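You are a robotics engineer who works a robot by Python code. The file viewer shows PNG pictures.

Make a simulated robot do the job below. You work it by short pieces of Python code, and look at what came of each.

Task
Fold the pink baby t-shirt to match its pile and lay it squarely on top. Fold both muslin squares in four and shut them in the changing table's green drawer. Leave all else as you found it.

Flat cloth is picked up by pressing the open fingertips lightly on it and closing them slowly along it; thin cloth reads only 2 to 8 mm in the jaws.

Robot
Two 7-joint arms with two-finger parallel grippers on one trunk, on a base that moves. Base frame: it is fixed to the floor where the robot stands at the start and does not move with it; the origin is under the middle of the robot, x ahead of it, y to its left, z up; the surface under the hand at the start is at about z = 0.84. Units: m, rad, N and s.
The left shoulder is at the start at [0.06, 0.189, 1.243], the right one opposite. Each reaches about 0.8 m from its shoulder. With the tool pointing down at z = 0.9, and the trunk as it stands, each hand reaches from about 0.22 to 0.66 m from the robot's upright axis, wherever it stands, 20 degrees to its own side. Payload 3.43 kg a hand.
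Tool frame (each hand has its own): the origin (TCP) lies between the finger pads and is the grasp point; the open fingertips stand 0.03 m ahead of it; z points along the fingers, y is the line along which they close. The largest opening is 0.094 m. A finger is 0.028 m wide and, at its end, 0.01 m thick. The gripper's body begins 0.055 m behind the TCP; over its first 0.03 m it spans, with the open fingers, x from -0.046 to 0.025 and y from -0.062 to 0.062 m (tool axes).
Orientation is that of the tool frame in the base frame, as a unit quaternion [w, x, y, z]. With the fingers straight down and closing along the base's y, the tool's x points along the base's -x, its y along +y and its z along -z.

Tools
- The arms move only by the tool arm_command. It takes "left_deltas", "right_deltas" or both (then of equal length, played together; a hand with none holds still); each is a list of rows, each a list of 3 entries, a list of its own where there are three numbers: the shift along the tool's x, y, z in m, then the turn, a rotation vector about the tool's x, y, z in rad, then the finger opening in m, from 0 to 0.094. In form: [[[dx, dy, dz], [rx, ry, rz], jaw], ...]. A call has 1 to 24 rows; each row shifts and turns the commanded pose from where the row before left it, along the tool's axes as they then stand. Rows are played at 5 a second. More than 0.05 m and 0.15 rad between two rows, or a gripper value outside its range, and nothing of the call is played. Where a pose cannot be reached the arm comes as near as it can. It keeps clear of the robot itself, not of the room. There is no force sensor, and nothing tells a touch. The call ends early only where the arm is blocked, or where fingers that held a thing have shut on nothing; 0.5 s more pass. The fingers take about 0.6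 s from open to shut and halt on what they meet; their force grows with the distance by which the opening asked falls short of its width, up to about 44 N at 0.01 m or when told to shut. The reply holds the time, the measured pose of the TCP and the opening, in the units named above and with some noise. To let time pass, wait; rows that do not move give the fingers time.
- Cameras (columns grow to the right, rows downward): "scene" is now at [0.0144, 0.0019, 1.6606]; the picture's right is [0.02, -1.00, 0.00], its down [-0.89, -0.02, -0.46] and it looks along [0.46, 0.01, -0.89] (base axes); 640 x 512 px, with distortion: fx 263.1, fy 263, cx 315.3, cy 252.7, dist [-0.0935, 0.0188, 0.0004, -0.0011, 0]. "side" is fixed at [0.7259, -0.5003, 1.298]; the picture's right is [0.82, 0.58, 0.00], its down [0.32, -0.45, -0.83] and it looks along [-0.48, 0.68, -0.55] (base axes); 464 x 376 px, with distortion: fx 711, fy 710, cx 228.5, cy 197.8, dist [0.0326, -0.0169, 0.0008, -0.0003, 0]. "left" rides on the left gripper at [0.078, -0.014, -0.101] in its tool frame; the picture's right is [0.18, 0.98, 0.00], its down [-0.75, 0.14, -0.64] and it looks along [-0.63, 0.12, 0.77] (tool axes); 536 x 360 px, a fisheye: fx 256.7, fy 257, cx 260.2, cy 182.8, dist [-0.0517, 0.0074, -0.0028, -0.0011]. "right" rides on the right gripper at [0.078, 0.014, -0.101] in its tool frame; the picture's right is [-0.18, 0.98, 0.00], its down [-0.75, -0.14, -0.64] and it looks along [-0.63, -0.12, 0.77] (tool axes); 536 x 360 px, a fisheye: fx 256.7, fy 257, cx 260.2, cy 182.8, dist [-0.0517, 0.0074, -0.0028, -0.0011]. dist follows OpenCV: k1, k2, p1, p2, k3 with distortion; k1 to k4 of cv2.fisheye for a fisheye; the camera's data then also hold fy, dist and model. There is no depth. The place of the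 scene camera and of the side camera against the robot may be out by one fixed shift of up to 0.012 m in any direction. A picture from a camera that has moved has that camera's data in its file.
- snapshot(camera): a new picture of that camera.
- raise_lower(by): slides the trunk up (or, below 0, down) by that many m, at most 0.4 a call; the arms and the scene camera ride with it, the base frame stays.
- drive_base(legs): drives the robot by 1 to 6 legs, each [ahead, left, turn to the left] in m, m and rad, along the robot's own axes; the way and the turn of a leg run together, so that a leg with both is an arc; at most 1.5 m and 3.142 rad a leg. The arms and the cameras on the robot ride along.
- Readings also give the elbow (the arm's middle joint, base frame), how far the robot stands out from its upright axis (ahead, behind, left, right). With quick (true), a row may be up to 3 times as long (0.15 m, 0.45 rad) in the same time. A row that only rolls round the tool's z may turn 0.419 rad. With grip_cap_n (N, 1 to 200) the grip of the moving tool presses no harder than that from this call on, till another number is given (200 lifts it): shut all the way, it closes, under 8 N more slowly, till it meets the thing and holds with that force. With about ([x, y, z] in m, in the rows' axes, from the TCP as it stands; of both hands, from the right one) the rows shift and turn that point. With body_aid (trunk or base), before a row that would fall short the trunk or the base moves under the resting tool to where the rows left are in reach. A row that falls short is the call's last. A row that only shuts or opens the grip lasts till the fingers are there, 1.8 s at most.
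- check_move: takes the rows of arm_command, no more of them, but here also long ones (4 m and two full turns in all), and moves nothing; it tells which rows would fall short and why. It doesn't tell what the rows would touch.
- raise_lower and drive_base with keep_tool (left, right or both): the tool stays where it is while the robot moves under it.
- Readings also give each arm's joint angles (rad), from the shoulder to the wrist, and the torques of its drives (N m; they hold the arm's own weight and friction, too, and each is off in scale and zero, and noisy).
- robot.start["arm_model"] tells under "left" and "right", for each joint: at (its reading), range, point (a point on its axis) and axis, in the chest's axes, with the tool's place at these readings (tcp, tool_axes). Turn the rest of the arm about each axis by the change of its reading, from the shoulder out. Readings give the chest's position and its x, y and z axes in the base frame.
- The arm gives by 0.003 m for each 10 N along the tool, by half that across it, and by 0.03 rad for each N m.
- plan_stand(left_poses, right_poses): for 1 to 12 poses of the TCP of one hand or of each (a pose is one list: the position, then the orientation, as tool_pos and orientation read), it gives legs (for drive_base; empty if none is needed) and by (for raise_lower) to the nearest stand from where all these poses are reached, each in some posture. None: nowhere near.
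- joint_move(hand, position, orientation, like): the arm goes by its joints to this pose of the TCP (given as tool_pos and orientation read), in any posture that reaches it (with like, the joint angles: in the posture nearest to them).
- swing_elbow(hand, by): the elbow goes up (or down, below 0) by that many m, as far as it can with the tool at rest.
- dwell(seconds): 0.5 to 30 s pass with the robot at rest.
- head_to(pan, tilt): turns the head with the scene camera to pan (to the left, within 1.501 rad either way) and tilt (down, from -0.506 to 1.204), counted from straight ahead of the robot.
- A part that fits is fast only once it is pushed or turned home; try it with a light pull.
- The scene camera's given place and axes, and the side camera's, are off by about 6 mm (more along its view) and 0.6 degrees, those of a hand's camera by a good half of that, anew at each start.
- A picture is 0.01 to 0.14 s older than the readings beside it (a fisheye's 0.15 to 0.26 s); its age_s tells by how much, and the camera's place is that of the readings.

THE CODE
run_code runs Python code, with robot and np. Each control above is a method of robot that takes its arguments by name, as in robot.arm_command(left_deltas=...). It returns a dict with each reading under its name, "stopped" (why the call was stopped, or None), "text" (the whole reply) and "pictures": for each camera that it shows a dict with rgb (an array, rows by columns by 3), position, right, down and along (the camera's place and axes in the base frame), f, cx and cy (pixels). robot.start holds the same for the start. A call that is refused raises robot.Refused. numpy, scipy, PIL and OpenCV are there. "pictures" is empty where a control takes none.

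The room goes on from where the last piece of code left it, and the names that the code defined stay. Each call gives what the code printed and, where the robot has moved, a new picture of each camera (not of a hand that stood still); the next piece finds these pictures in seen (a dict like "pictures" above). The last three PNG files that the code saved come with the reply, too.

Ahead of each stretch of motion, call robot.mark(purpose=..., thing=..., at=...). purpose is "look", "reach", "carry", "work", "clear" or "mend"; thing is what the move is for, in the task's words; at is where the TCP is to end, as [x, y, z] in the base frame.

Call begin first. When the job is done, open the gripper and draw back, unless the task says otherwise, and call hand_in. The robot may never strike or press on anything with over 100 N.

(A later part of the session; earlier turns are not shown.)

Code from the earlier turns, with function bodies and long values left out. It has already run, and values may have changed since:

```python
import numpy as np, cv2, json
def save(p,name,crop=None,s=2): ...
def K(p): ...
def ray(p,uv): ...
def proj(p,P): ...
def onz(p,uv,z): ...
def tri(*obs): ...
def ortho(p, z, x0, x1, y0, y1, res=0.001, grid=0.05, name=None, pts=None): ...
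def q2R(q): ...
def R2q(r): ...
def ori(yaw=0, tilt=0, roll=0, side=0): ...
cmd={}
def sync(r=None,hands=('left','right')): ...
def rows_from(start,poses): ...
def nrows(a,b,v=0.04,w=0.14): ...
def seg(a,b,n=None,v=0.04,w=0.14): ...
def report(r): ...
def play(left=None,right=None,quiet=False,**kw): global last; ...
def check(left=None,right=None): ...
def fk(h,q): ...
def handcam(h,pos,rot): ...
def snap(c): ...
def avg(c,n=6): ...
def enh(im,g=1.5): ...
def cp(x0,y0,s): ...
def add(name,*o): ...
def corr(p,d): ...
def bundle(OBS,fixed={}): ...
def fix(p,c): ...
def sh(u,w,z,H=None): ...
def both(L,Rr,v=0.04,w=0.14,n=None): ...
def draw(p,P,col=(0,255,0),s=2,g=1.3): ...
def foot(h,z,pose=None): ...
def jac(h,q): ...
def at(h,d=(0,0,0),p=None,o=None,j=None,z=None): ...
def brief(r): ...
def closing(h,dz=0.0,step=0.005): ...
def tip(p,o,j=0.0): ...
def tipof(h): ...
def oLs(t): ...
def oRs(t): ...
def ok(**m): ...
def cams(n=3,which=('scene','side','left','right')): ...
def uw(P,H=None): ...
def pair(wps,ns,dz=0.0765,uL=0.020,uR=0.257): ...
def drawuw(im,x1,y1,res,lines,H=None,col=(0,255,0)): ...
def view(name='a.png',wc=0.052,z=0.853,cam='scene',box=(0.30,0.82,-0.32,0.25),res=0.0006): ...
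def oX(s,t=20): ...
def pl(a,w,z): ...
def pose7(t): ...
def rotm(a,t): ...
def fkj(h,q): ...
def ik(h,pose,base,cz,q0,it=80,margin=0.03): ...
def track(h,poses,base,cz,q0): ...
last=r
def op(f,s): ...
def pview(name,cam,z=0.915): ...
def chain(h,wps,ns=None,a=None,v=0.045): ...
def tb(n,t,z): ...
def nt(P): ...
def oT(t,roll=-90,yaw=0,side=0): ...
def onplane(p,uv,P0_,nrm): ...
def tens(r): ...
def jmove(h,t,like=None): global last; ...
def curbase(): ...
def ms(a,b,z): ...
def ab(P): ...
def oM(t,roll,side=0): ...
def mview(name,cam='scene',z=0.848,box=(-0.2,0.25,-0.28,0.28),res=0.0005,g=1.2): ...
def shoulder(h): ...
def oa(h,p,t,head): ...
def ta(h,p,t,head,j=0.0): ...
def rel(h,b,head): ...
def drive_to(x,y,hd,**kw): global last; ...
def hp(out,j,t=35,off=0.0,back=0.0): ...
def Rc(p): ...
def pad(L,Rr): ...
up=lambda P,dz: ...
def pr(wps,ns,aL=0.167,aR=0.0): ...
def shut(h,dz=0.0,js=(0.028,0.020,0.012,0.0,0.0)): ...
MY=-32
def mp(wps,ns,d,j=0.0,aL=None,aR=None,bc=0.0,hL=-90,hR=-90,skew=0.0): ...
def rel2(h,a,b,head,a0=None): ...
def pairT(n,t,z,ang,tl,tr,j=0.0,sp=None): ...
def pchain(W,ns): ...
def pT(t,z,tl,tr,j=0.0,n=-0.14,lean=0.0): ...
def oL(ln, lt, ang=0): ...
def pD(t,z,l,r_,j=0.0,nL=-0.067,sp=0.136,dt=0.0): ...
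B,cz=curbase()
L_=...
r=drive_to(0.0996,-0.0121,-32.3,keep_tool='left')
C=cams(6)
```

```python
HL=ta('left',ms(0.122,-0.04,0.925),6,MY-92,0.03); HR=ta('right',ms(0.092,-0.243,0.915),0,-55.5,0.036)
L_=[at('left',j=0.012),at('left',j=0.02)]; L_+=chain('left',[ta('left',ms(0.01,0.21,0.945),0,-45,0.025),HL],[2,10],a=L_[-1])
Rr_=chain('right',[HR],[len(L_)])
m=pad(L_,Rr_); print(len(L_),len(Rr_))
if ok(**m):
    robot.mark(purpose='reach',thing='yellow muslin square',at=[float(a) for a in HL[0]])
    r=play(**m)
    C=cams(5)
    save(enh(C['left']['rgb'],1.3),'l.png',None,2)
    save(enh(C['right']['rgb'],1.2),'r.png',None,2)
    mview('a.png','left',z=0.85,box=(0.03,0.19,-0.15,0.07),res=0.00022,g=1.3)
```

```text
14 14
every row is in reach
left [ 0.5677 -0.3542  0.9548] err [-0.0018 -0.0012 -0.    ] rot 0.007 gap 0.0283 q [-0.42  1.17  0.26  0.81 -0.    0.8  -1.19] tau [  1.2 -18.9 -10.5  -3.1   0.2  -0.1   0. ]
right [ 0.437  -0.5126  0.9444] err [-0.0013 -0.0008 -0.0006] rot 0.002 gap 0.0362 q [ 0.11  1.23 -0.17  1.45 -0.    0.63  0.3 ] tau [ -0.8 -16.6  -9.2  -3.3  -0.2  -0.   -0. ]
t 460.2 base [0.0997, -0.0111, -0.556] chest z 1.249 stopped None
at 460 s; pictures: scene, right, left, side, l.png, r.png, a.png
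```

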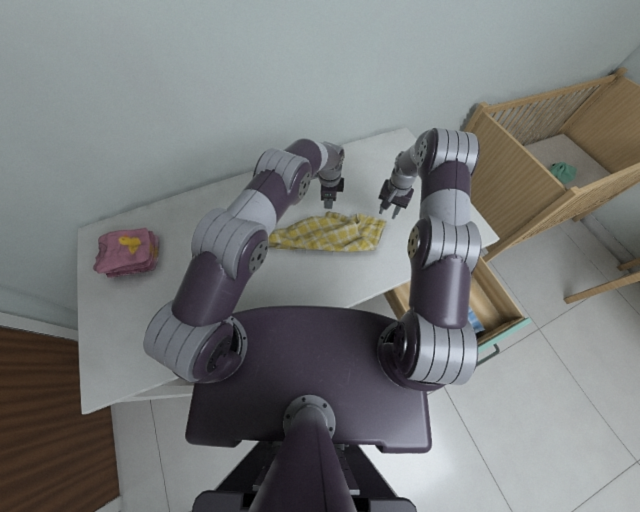

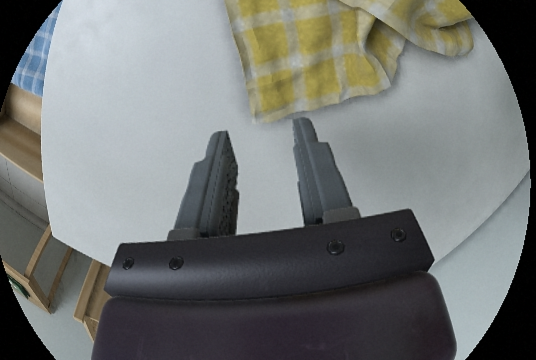

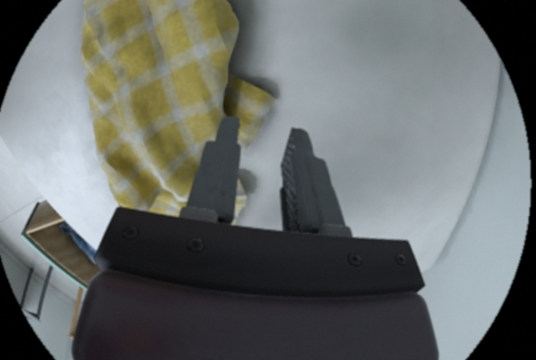

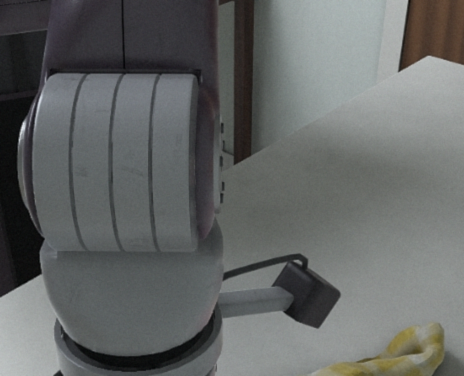

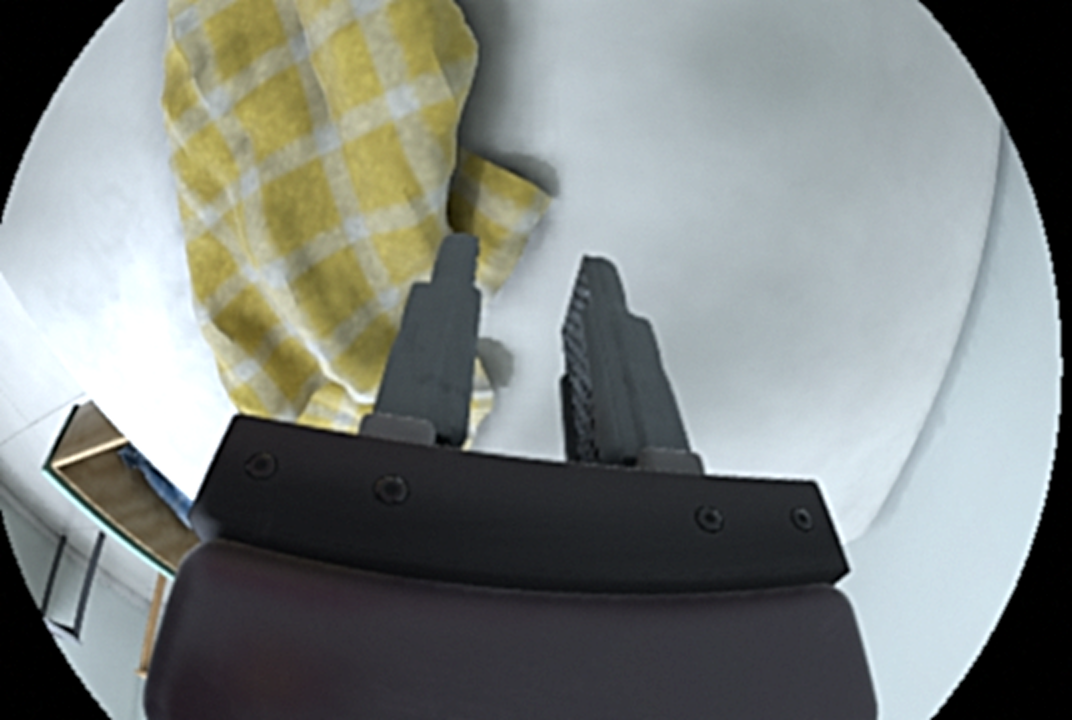

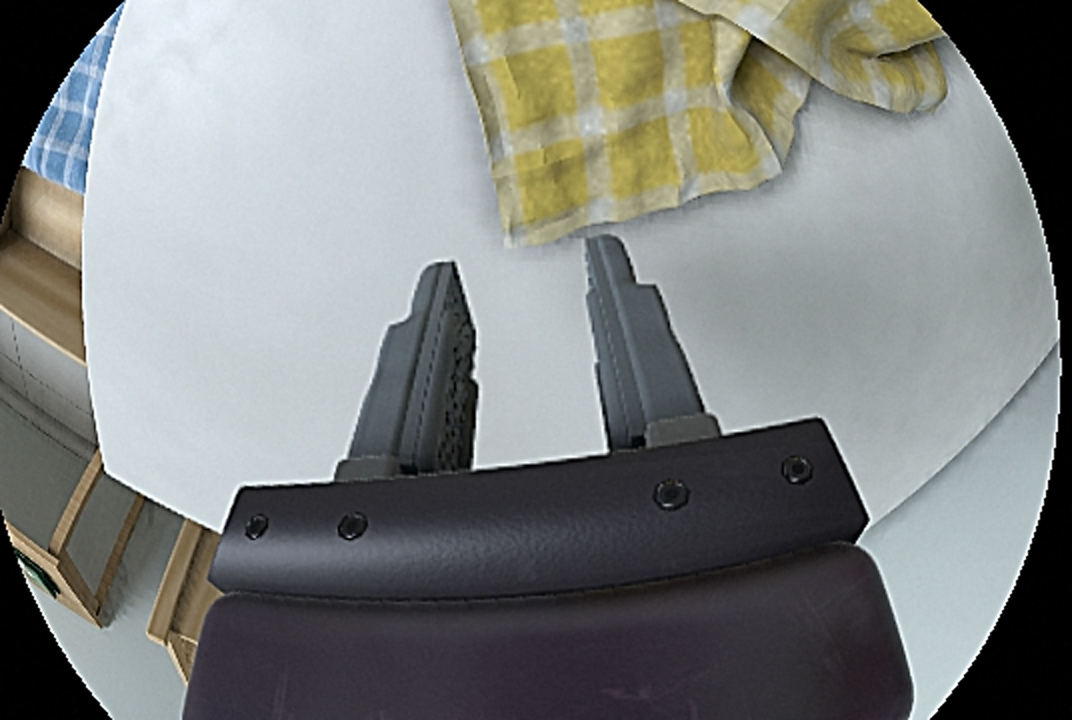

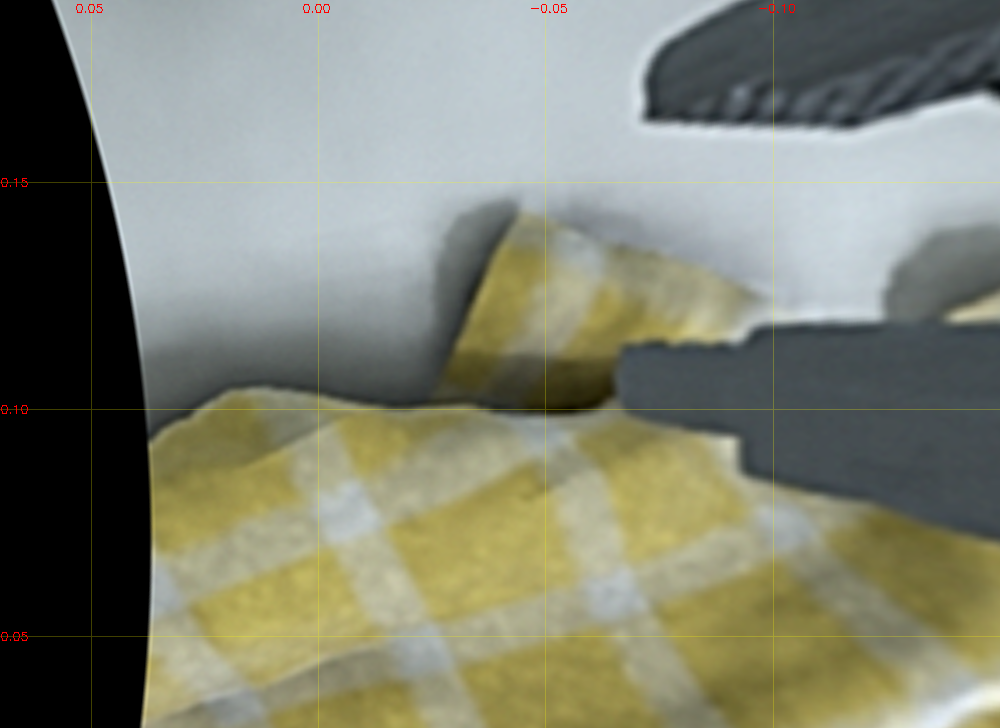

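```python
g_=cp(0,0,2)
save(enh(C['scene']['rgb'],1.2),'s.png',(300,195,400,265),11)
k_=cp(300,195,11)
Y=tri((C['left'],g_(553,200)),(C['right'],g_(944,98))); print('peek',ab(Y[0]),Y[1])
for z in (0.848,0.856,0.864):
    print(z,'L',ab(onz(C['left'],[g_(553,200),g_(527,245),g_(490,300),g_(462,150),g_(450,215)],z))[:,:2].round(3).tolist())
    print(z,'R',ab(onz(C['right'],[g_(507,247),g_(497,185),g_(480,115),g_(590,230),g_(944,98),g_(905,112)],z))[:,:2].round(3).tolist())
```

```text
peek [[ 0.1373 -0.0389  0.8613]] [0.0045, 0.0045]
0.848 L [[0.145, -0.046], [0.137, -0.07], [0.123, -0.102], [0.103, -0.027], [0.101, -0.058]]
0.848 R [[0.107, -0.263], [0.081, -0.25], [0.053, -0.238], [0.12, -0.229], [0.14, -0.027], [0.138, -0.059]]
0.856 L [[0.143, -0.043], [0.135, -0.066], [0.123, -0.097], [0.103, -0.024], [0.101, -0.054]]
0.856 R [[0.104, -0.26], [0.079, -0.248], [0.052, -0.236], [0.116, -0.228], [0.135, -0.034], [0.133, -0.065]]
0.864 L [[0.141, -0.039], [0.134, -0.061], [0.122, -0.091], [0.103, -0.022], [0.101, -0.05]]
0.864 R [[0.101, -0.258], [0.077, -0.246], [0.051, -0.235], [0.112, -0.227], [0.131, -0.041], [0.129, -0.071]]
at 460 s; pictures: s.png
```

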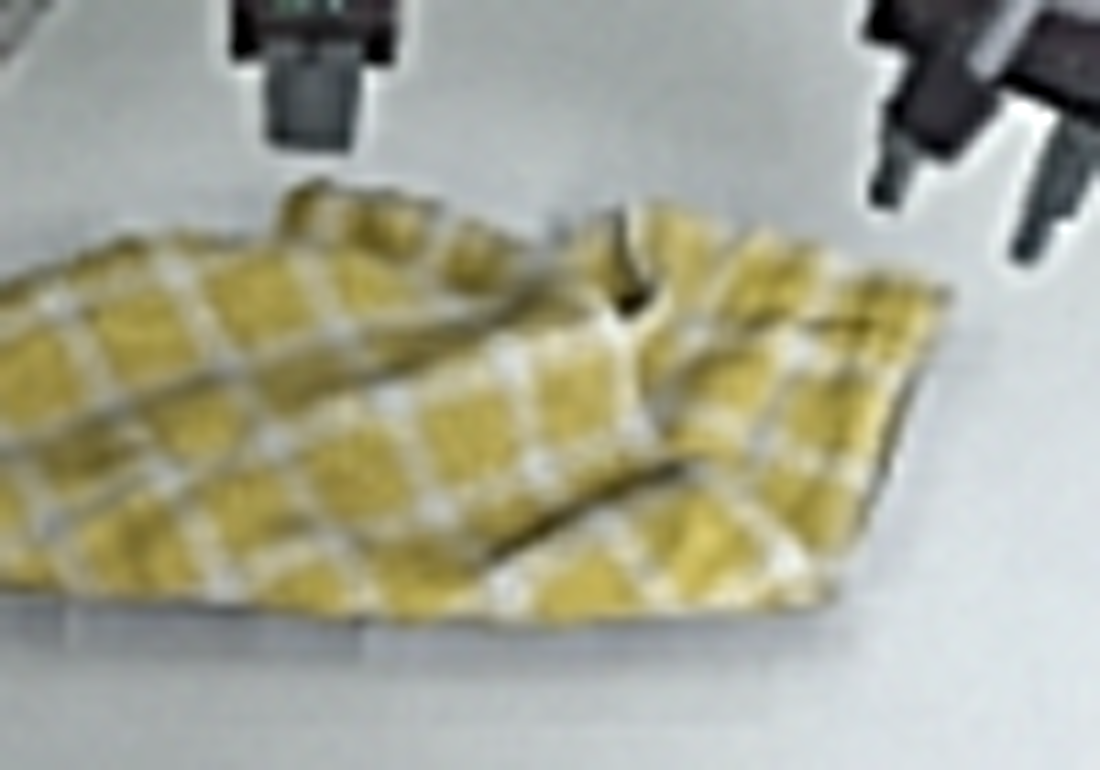

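```python
GL=ta('left',ms(0.1285,-0.0535,0.8425),2.5,MY-107,0.028); GR=ta('right',ms(0.0955,-0.2423,0.8435),0,-58,0.036)
m=pad(chain('left',[up(GL,0.035),up(GL,0.01),GL],[3,1,1]),chain('right',[up(GR,0.035),up(GR,0.01),GR],[3,1,1]))
if ok(**m):
    robot.mark(purpose='reach',thing='yellow muslin square',at=[float(a) for a in GL[0]])
    r=play(**m); brief(r)
    C=cams(3,('left','right')); save(np.hstack([enh(C['left']['rgb'],1.4)[30:260,130:400],enh(C['right']['rgb'],1.3)[30:260,130:400]]),'h.png',None,3)
```

```text
left hand would fall short: row 3, 5 (row 3: joint 6 at its end (1 is at the shoulder); short by 0.003 m and 0.017 rad; no clear posture reaches the last pose from here; it does with the base 0.1 m ahead and 0.0 to the left; it does with the tool turned by [-0.192, -0.175, 0.0] rad about the base axes; with body_aid the robot looks for a place from which the rows are in reach)
at 460 s; pictures: scene, side
```

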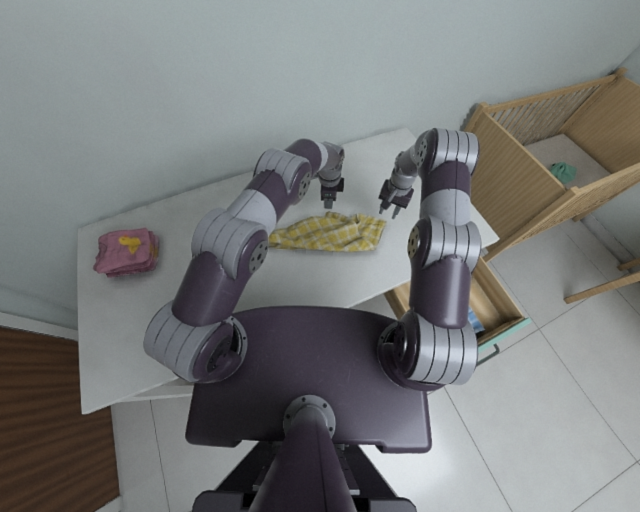

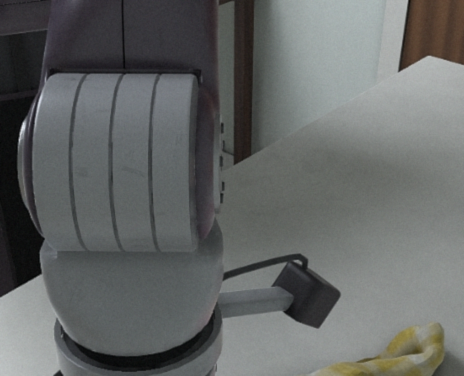

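```python
GL=ta('left',ms(0.1285,-0.0535,0.8435),6,MY-107,0.028)
m=pad(chain('left',[up(GL,0.035),up(GL,0.01),GL],[3,1,1]),chain('right',[up(GR,0.035),up(GR,0.01),GR],[3,1,1]))
if ok(**m):
    robot.mark(purpose='reach',thing='yellow muslin square',at=[float(a) for a in GL[0]])
    r=play(**m); brief(r)
    C=cams(3,('left','right')); save(np.hstack([enh(C['left']['rgb'],1.4)[30:260,130:400],enh(C['right']['rgb'],1.3)[30:260,130:400]]),'h.png',None,3)
```

```text
every row is in reach
left [ 0.5668 -0.3694  0.8755] err [-0.0011 -0.0016  0.0022] rot 0.005 gap 0.0282 q [-0.43  1.52  0.13  0.54 -0.    0.84 -1.44] tau [  1.  -17.4  -8.9  -2.5   0.2   0.    0.2]
right [ 0.4403 -0.5134  0.8743] err [-0.0013 -0.0003  0.0008] rot 0.005 gap 0.0362 q [ 0.11  1.41 -0.14  1.29  0.    0.57  0.34] tau [ -0.5 -14.4  -7.9  -2.6  -0.1   0.2  -0. ]
t 461.7 base [0.0997, -0.0111, -0.556] chest z 1.2491 stopped None
l z 0.8755 dz +0.0022 tau [-17.4  -8.9  -2.5] | r z 0.8743 dz +0.0008 tau [-14.4  -7.9  -2.6]
at 462 s; pictures: scene, right, left, side, h.png
```

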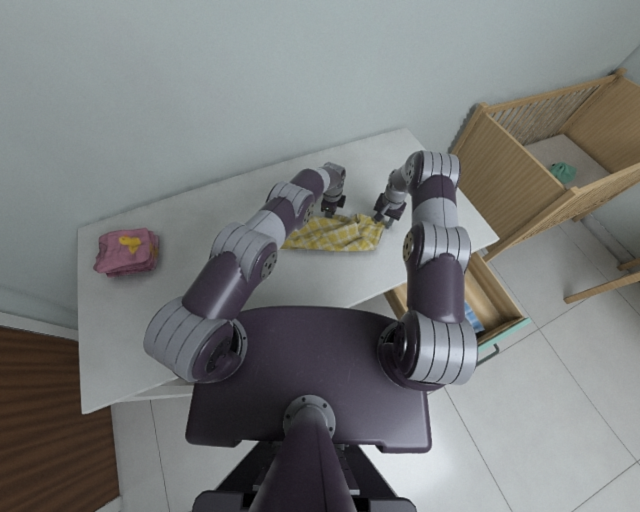

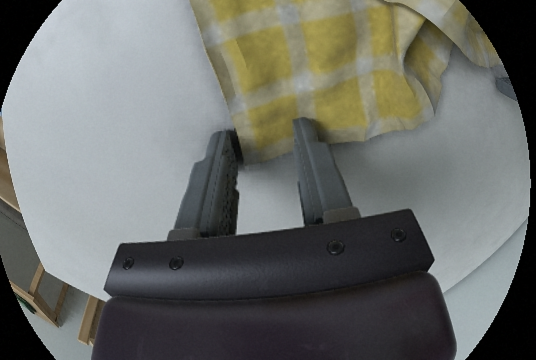

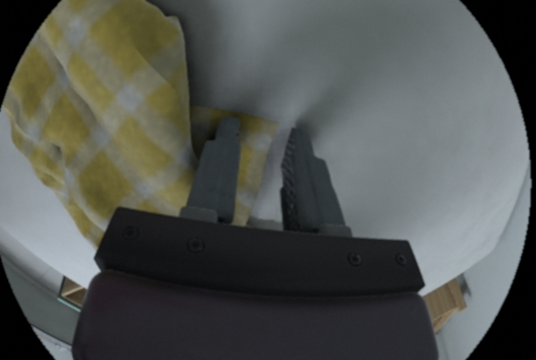

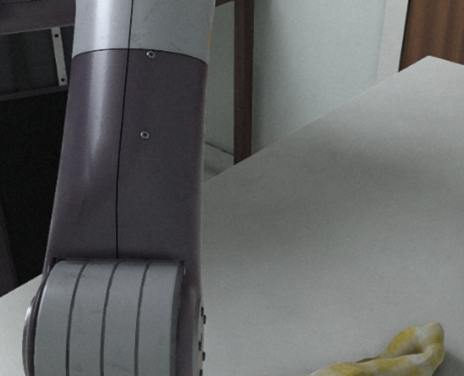

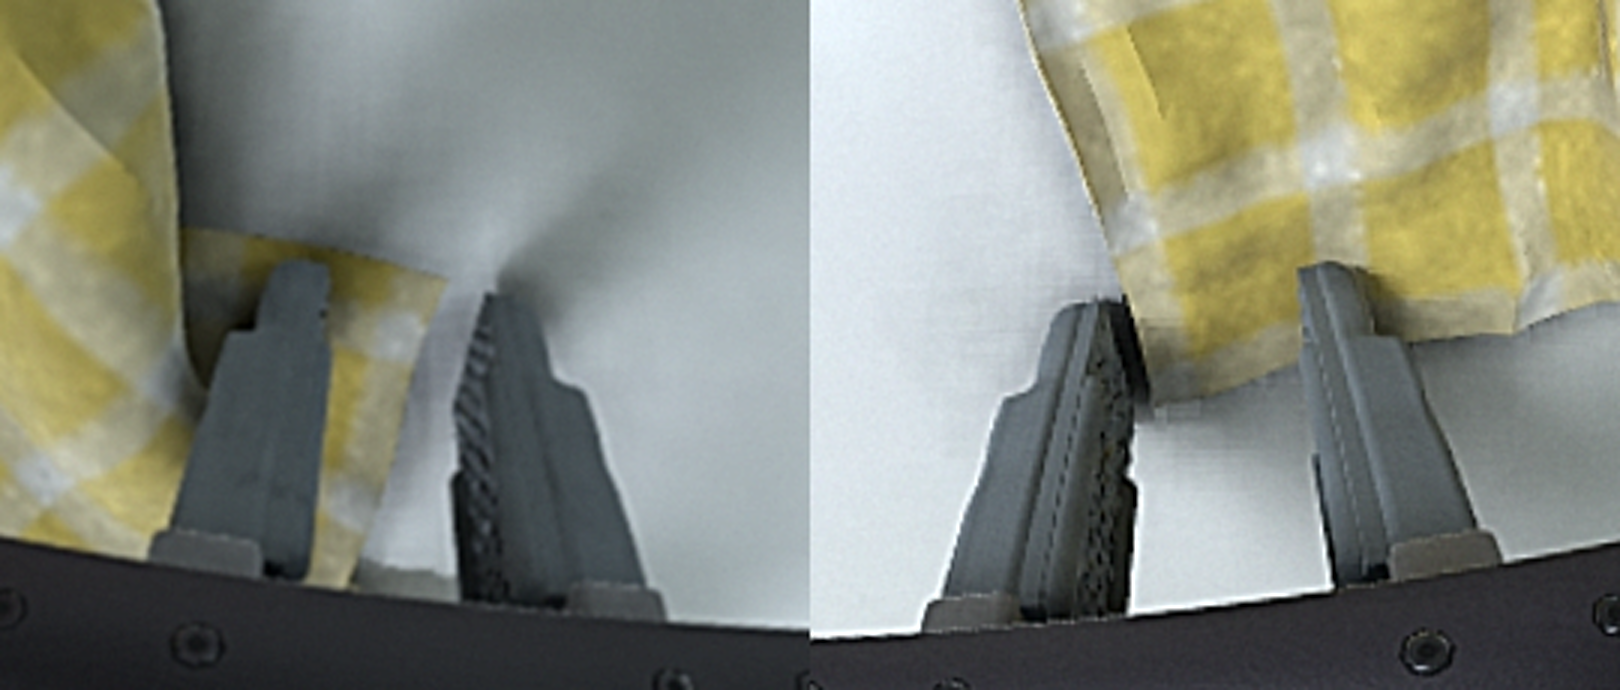

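```python
robot.mark(purpose='work',thing='yellow muslin square',at=[float(a) for a in GL[0]])
r=play(left=shut('left',-0.0005,(0.024,0.018,0.012,0.0,0.0)),right=shut('right',-0.0012,(0.028,0.020,0.012,0.0,0.0)),quiet=True); brief(r); print(r['left_finger_gap'],r['right_finger_gap'],r['time'])
```

```text
l z 0.8740 dz +0.0012 tau [-17.8  -9.7  -3. ] | r z 0.8745 dz +0.0022 tau [-13.   -6.9  -2. ]
0.0 0.0037 477.1
at 477 s; pictures: scene, right, left, side
```

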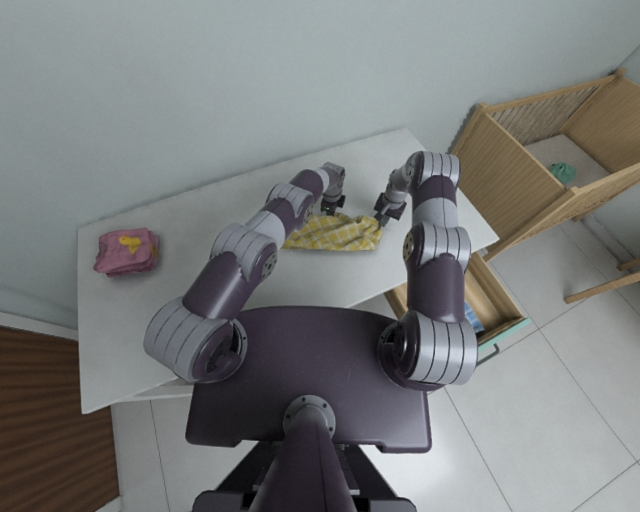

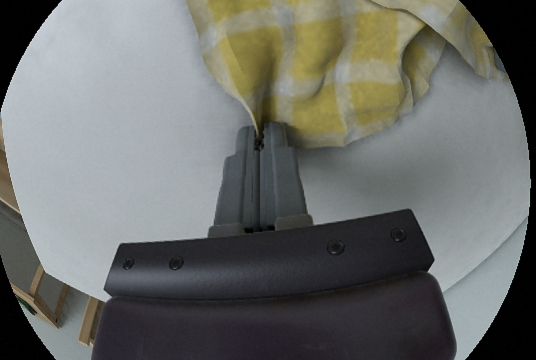

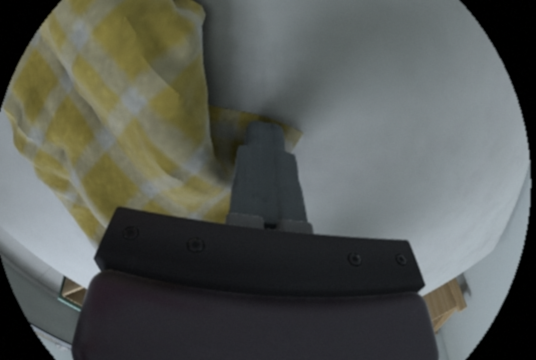

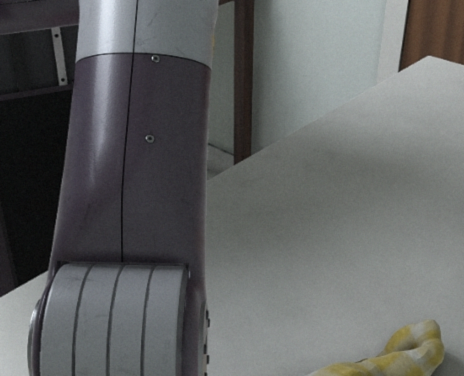

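```python
robot.mark(purpose='mend',thing='yellow muslin square',at=[float(a) for a in GL[0]+[0,0,0.04]])
r=play(left=chain('left',[at('left',d=(0,0,0.015),j=0.012),at('left',d=(0,0,0.045),j=0.034)],[1,2]),right=chain('right',[at('right',d=(0,0,0.012))],[3]),quiet=True)
r=robot.drive_base(legs=[[0.05,0.0,0.0]],keep_tool='both'); last=r; sync(r); report(r); print(r['text'][-40:])
C=cams(4)
save(enh(C['left']['rgb'],1.4),'l.png',(130,30,400,260),4)
mview('a.png','left',z=0.85,box=(0.05,0.20,-0.13,0.05),res=0.0002,g=1.4)
B,cz=curbase(); print(ab(np.r_[shoulder('left'),0]),ab(tipof('left')),cmd['left'][2],cmd['right'][2])
```

```text
left [ 0.5666 -0.3691  0.9189] err [0. 0. 0.] rot 0.000 gap 0.0343 q [-0.47  1.1   0.38  0.93 -0.    0.63 -1.4 ] tau [  1.5 -17.1  -9.6  -3.2   0.2   0.    0. ]
right [ 0.4404 -0.514   0.8846] err [0. 0. 0.] rot 0.000 gap 0.0019 q [ 0.12  1.24 -0.05  1.56 -0.    0.38  0.34] tau [ -0.8 -15.1  -9.   -2.8  -0.1   0.1   0. ]
t 479.9 base [0.1421, -0.0394, -0.555] chest z 1.2491 stopped None
19, 1.0]]
head pan, tilt: [0.024, 1.093]
[[-0.3502  0.1899  0.    ]] [[ 0.128  -0.0553  0.8891]] 0.034 0.0
at 480 s; pictures: scene, right, left, side, l.png, a.png
```

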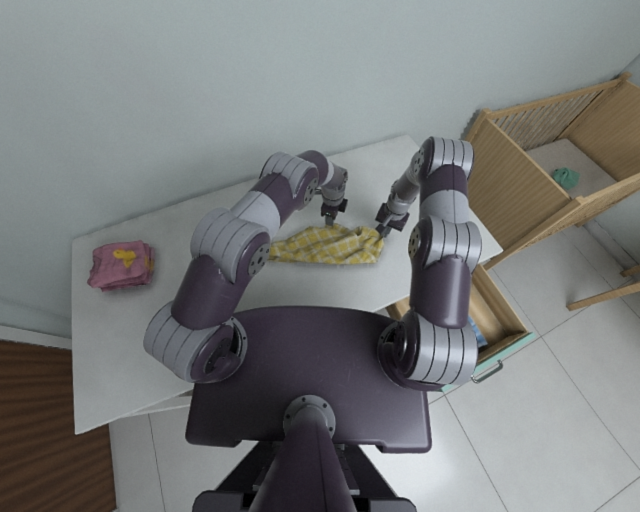

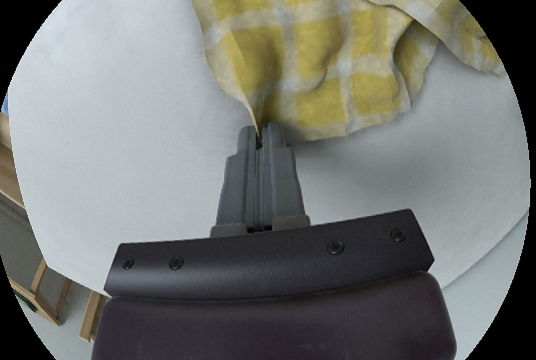

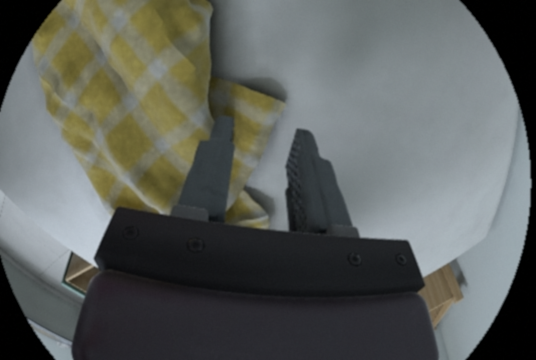

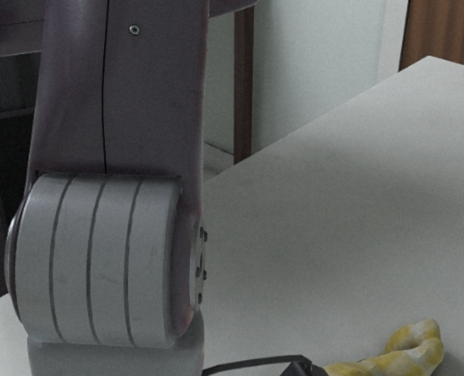

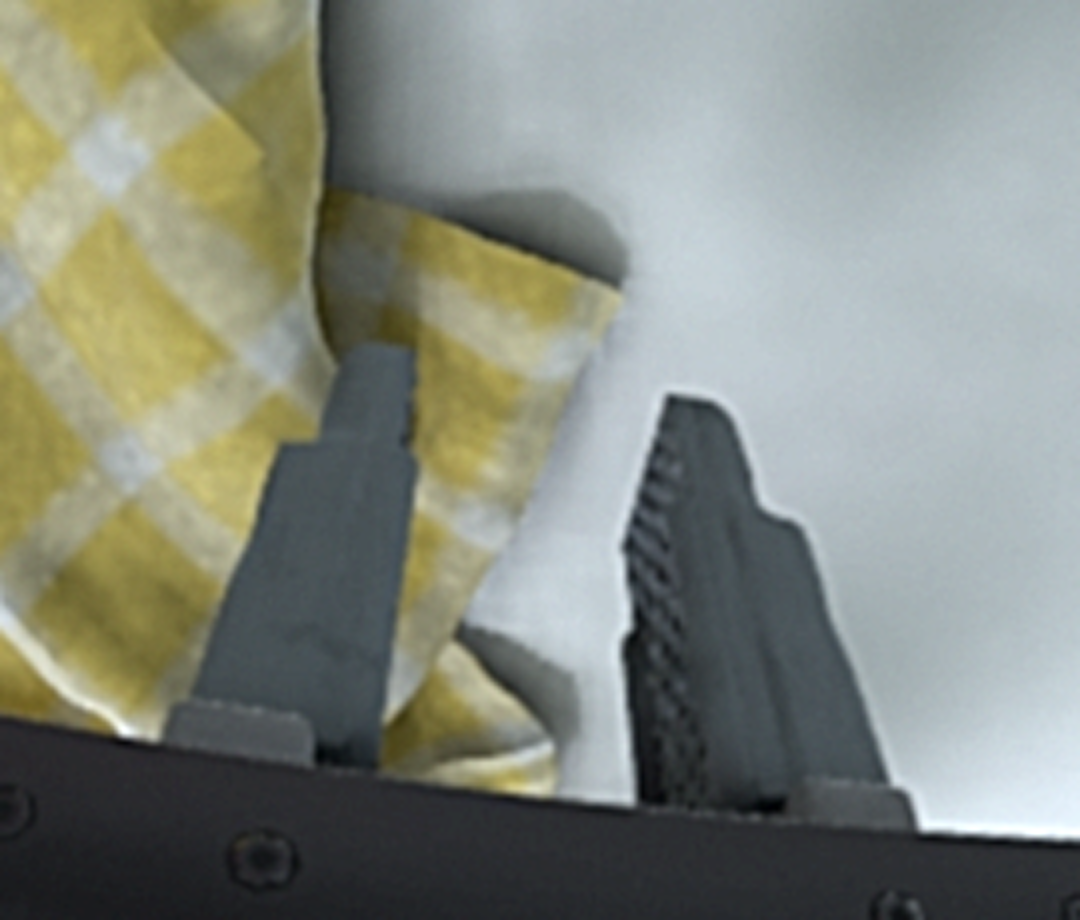

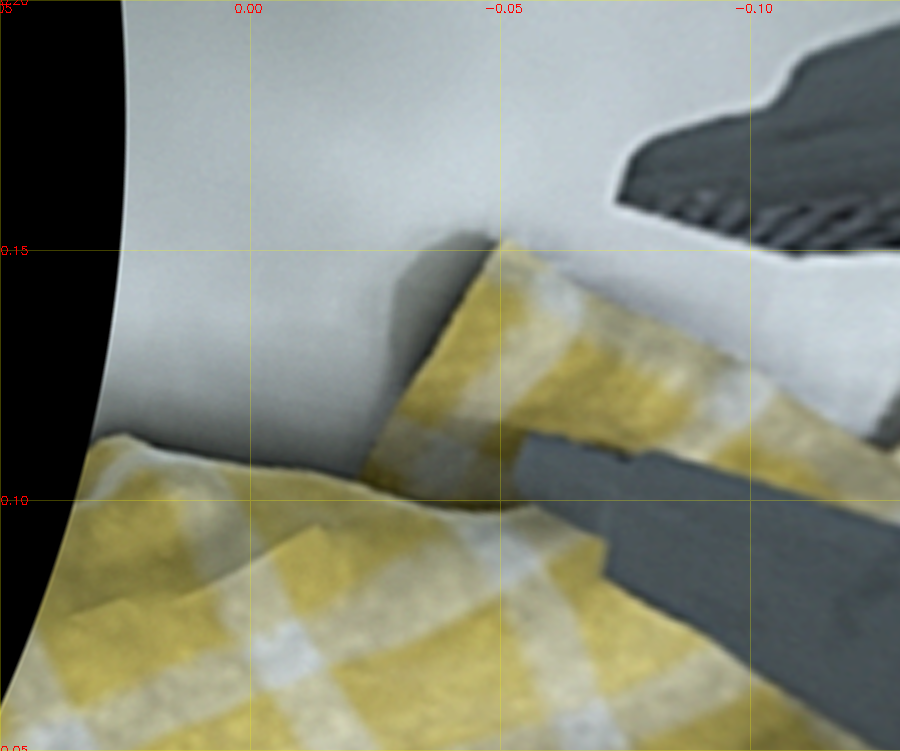

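```python
GL=ta('left',ms(0.1335,-0.057,0.8415),0,MY-117,0.034)
L_=chain('left',[up(GL,0.012),GL],[2,1])
if ok(left=L_):
    r=play(left=L_); brief(r); dl=r['left_tool_pos'][2]-GL[0][2]
    C=cams(3,('left',)); save(enh(C['left']['rgb'],1.4),'l.png',(130,30,400,260),3)
    if dl>0.0007:
        r=play(left=shut('left',dl-0.002,(0.027,0.020,0.012,0.0,0.0)),quiet=True); brief(r); print(r['left_finger_gap'],r['right_finger_gap'],r['time'])
```

```text
every row is in reach
left [ 0.5725 -0.3763  0.8727] err [ 0.0005 -0.0002  0.0012] rot 0.005 gap 0.0343 q [-0.47  1.42  0.21  0.66  0.    0.86 -1.57] tau [  0.9 -16.4  -9.   -2.7   0.2   0.2   0.1]
right [ 0.4407 -0.514   0.8843] err [ 0.0003  0.     -0.0003] rot 0.000 gap 0.0019 q [ 0.12  1.24 -0.05  1.56 -0.    0.39  0.34] tau [ -0.7 -15.1  -9.   -2.9  -0.1   0.1   0. ]
t 481.0 base [0.142, -0.0394, -0.555] chest z 1.2492 stopped None
l z 0.8727 dz +0.0012 tau [-16.4  -9.   -2.7] | r z 0.8843 dz -0.0003 tau [-15.1  -9.   -2.9]
l z 0.8726 dz +0.0019 tau [-16.5  -7.9  -1.8] | r z 0.8843 dz -0.0003 tau [-15.4  -8.7  -2.7]
0.0019 0.0019 483.2
at 483 s; pictures: scene, left, side, l.png
```

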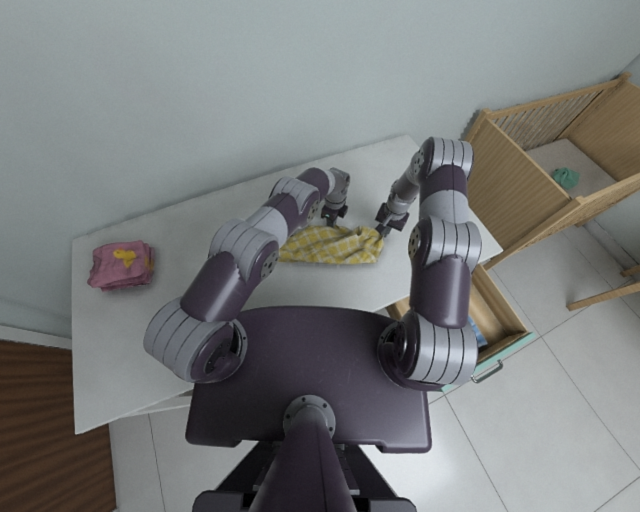

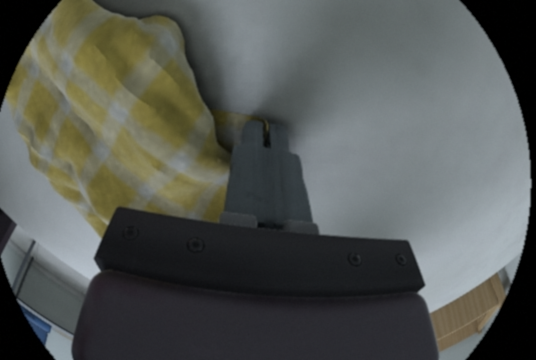

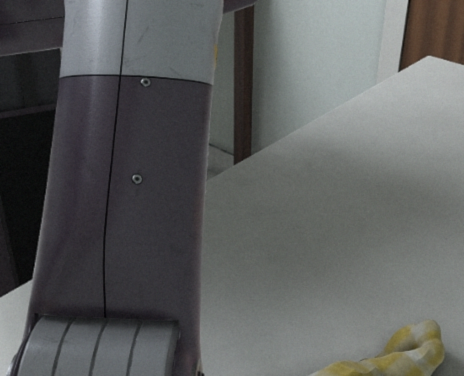

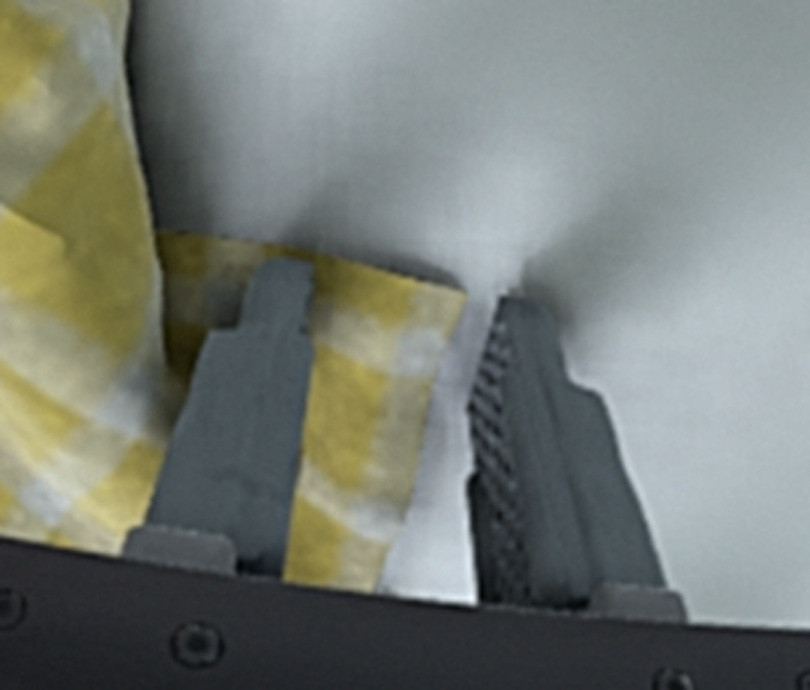

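```python
MC=ms(0.05,0,0)[:2]
ns=[3,7,9]
L_=chain('left',[ta('left',ms(0.085,-0.035,0.94),5,-141),ta('left',ms(0.02,0.09,1.10),10,-128),ta('left',ms(-0.10,0.178,1.275),20,MY-90)],ns)
Rr_=chain('right',[ta('right',ms(0.04,-0.24,0.94),0,-75),ta('right',ms(-0.01,-0.21,1.10),8,-105),ta('right',ms(-0.10,-0.178,1.275),20,MY-90)],ns)
m=pad(L_,Rr_); print(len(L_),len(Rr_))
if ok(**m):
    robot.mark(purpose='work',thing='yellow muslin square',at=[float(a) for a in m['right'][-1][0]])
    r=play(**m)
    C=cams(3)
    save(enh(C['scene']['rgb'],1.3),'s.png',(170,130,470,330),4)
    save(np.hstack([enh(C['left']['rgb'],1.3),enh(C['right']['rgb'],1.3)]),'h.png',None,1.3)
```

```text
19 19
every row is in reach
left [ 0.5341 -0.0726  1.3033] err [0.0017 0.0012 0.0001] rot 0.006 gap 0.0019 q [-0.02 -0.3   0.11  2.15  0.01  0.84 -1.56] tau [ 0.7 -3.9 -5.8 -4.   0.1 -0.5  0.1]
right [ 0.3431 -0.3739  1.3033] err [-0.0003  0.0024  0.0001] rot 0.003 gap 0.0019 q [-0.05 -0.14 -0.21  2.32 -0.01  0.82  1.62] tau [-0.6 -3.6 -5.2 -5.4 -0.1 -0.4  0. ]
t 488.0 base [0.142, -0.0394, -0.555] chest z 1.2513 stopped None
at 489 s; pictures: scene, right, left, side, s.png, h.png
```

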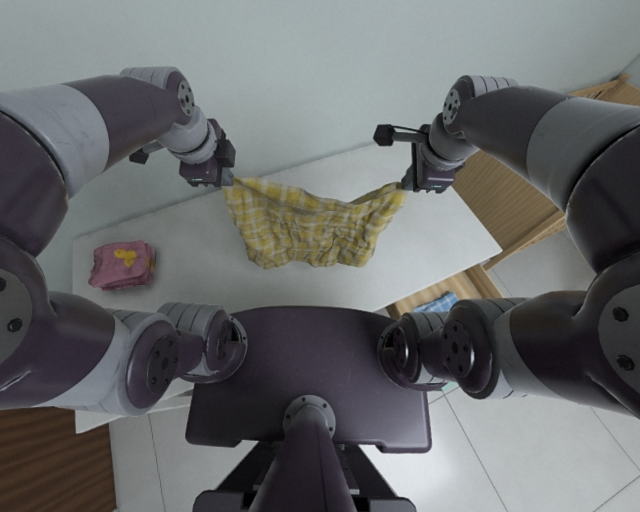

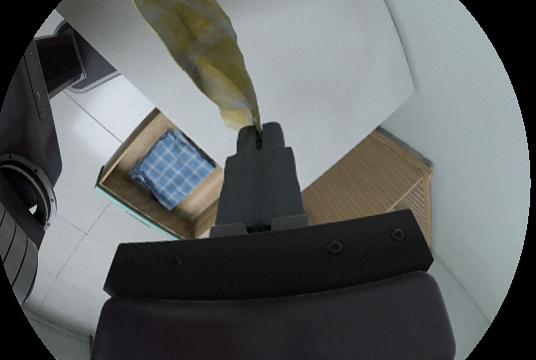

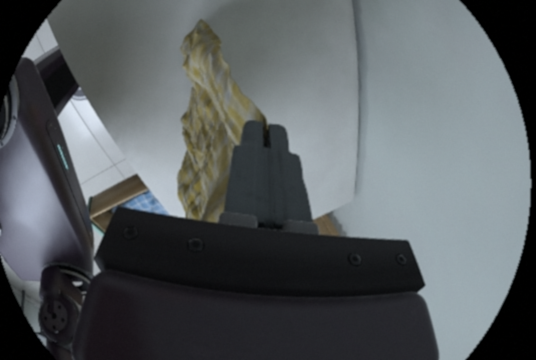

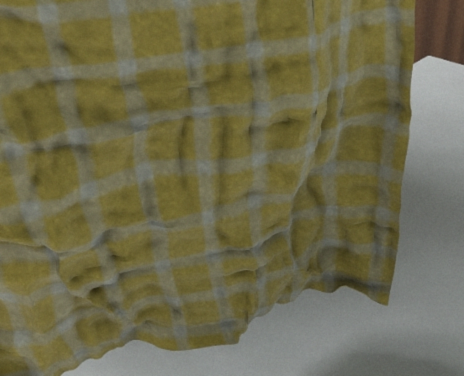

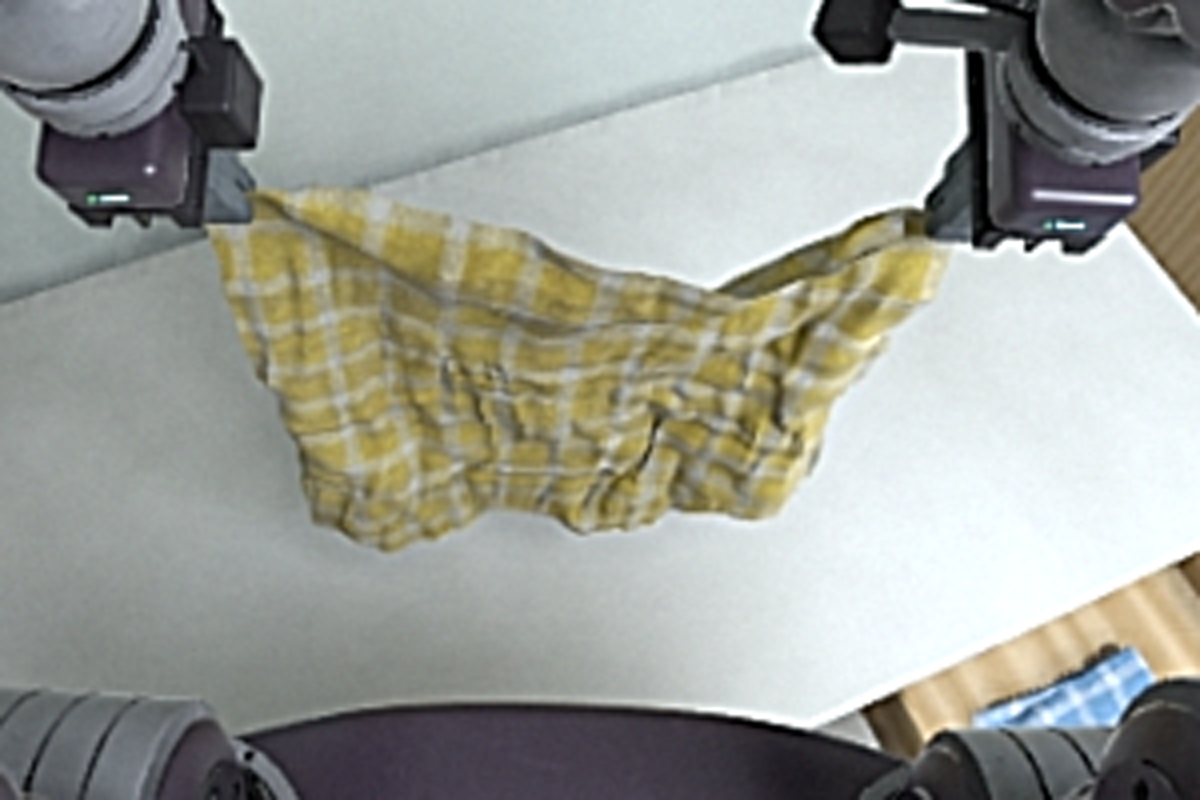

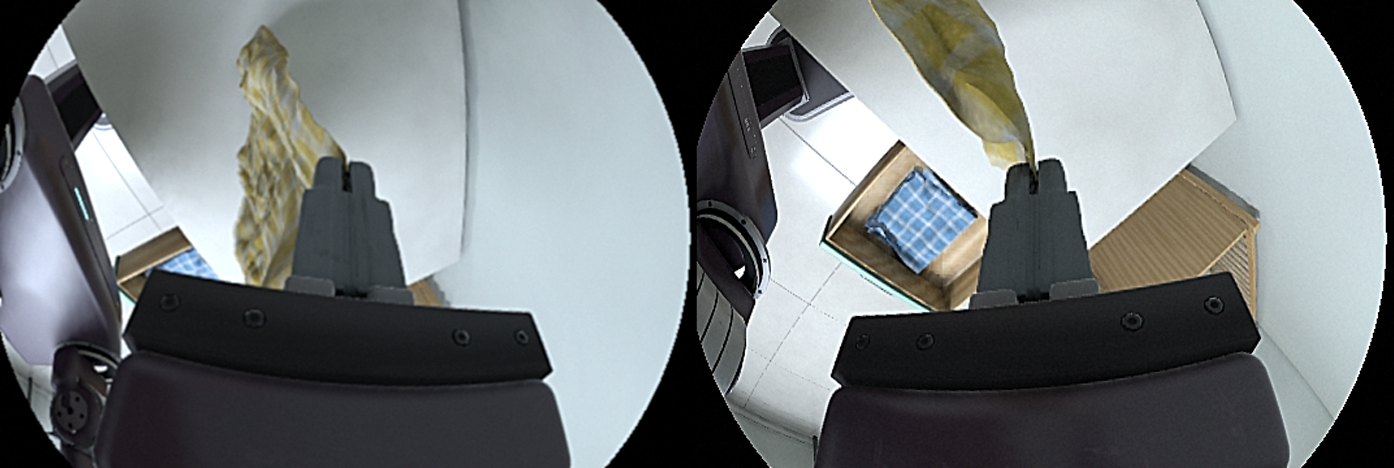

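```python
t0=(last['left_joint torques'][0],last['right_joint torques'][0])
for d in (0.370,0.378):
    r=play(**mp([(-0.10,1.275,20)],[2],d),quiet=True)
    print(d,r['left_joint torques'][0],r['right_joint torques'][0],t0,np.linalg.norm(np.array(r['left_tool_pos'])-r['right_tool_pos'])-np.linalg.norm(cmd['left'][0]-cmd['right'][0]),r['left_finger_gap'],r['right_finger_gap'])
    if r['left_joint torques'][0]-t0[0]>0.9 and r['right_joint torques'][0]-t0[1]>0.9: break
C=cams(3)
save(enh(C['scene']['rgb'],1.3),'s.png',(170,130,470,330),4)
```

```text
0.37 1.05 -0.57 (0.66, -0.55) 0.00052682002978921 0.0019 0.0019
0.378 1.46 -0.96 (0.66, -0.55) -0.0003062498509627254 0.0019 0.0019
at 493 s; pictures: scene, right, left, side, s.png
```

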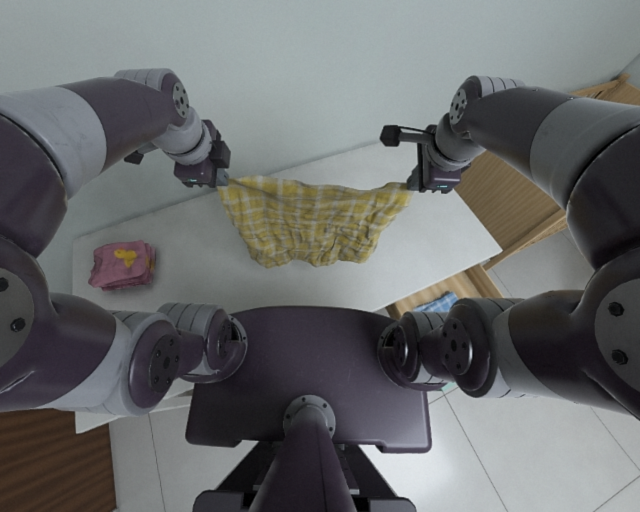

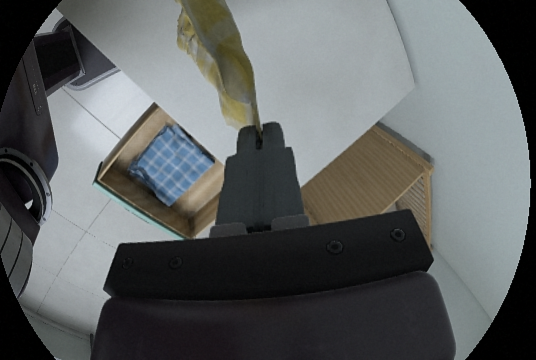

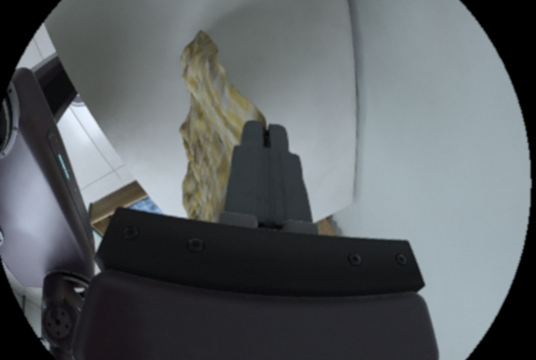

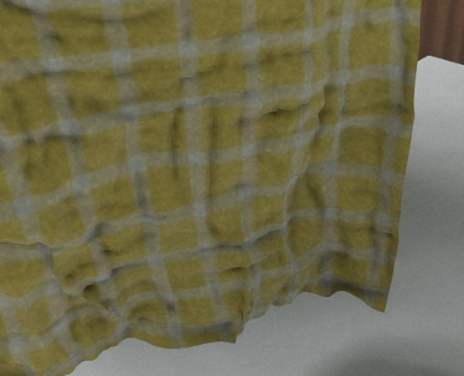

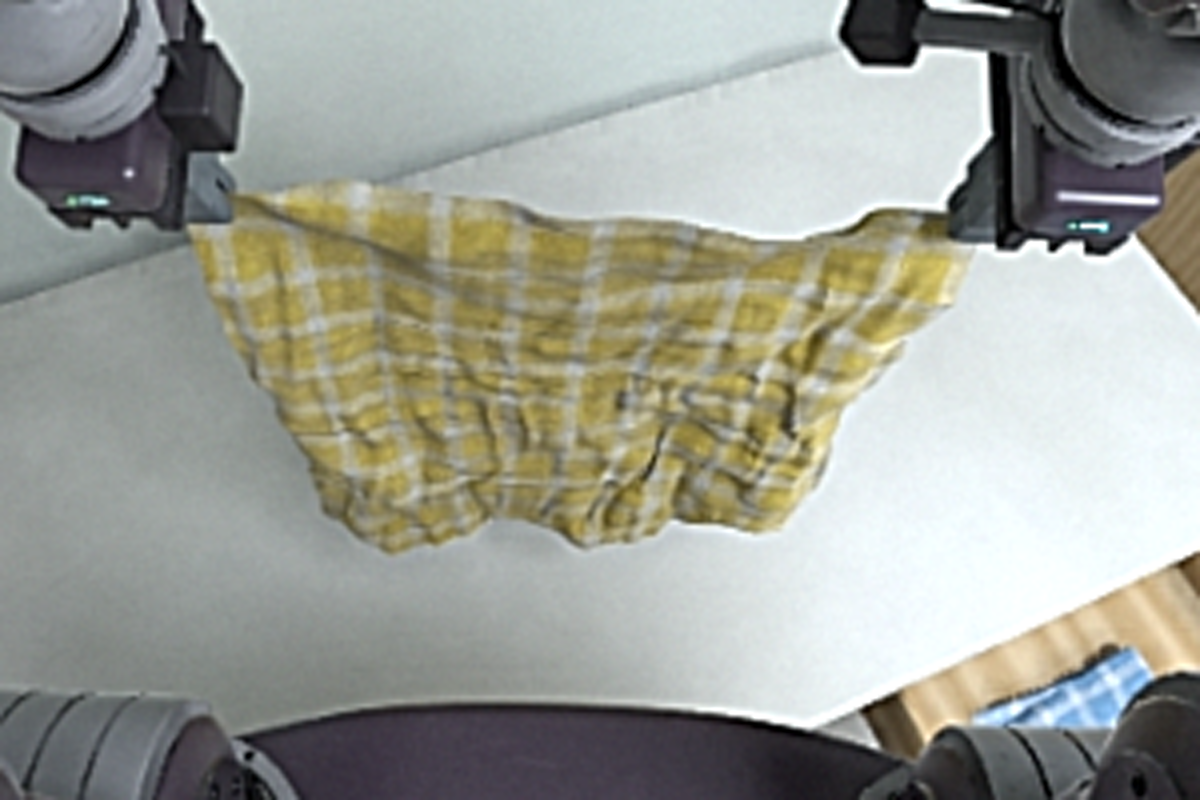

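```python
m=mp([(-0.09,1.235,20),(-0.055,1.205,20),(0.035,1.125,20),(0.14,1.03,19),(0.165,1.005,19)],[3,2,4,5,2],0.38)
if ok(**m):
    robot.mark(purpose='work',thing='yellow muslin square',at=[float(a) for a in m['right'][-1][0]])
    r=play(**m)
    C=cams(3)
    mview('a.png','scene',z=0.848,box=(-0.17,0.23,-0.26,0.26))
    save(np.hstack([enh(C['left']['rgb'],1.3),enh(C['right']['rgb'],1.3)]),'h.png',None,1.3)
```

```text
every row is in reach
left [ 0.7658 -0.2043  1.0316] err [ 0.0021  0.0003 -0.0018] rot 0.001 gap 0.0019 q [ 0.    0.91  0.09  1.4   0.    0.42 -1.58] tau [  0.7 -17.2  -9.6  -3.2   0.1  -0.3   0.1]
right [ 0.563  -0.5262  1.032 ] err [ 0.0006  0.0007 -0.0014] rot 0.003 gap 0.0019 q [ 0.    0.97 -0.06  1.49 -0.    0.4   1.57] tau [ -0.5 -15.8 -10.1  -4.6  -0.1  -0.3   0. ]
t 496.9 base [0.142, -0.0394, -0.555] chest z 1.2443 stopped None
at 497 s; pictures: scene, right, left, side, a.png, h.png
```

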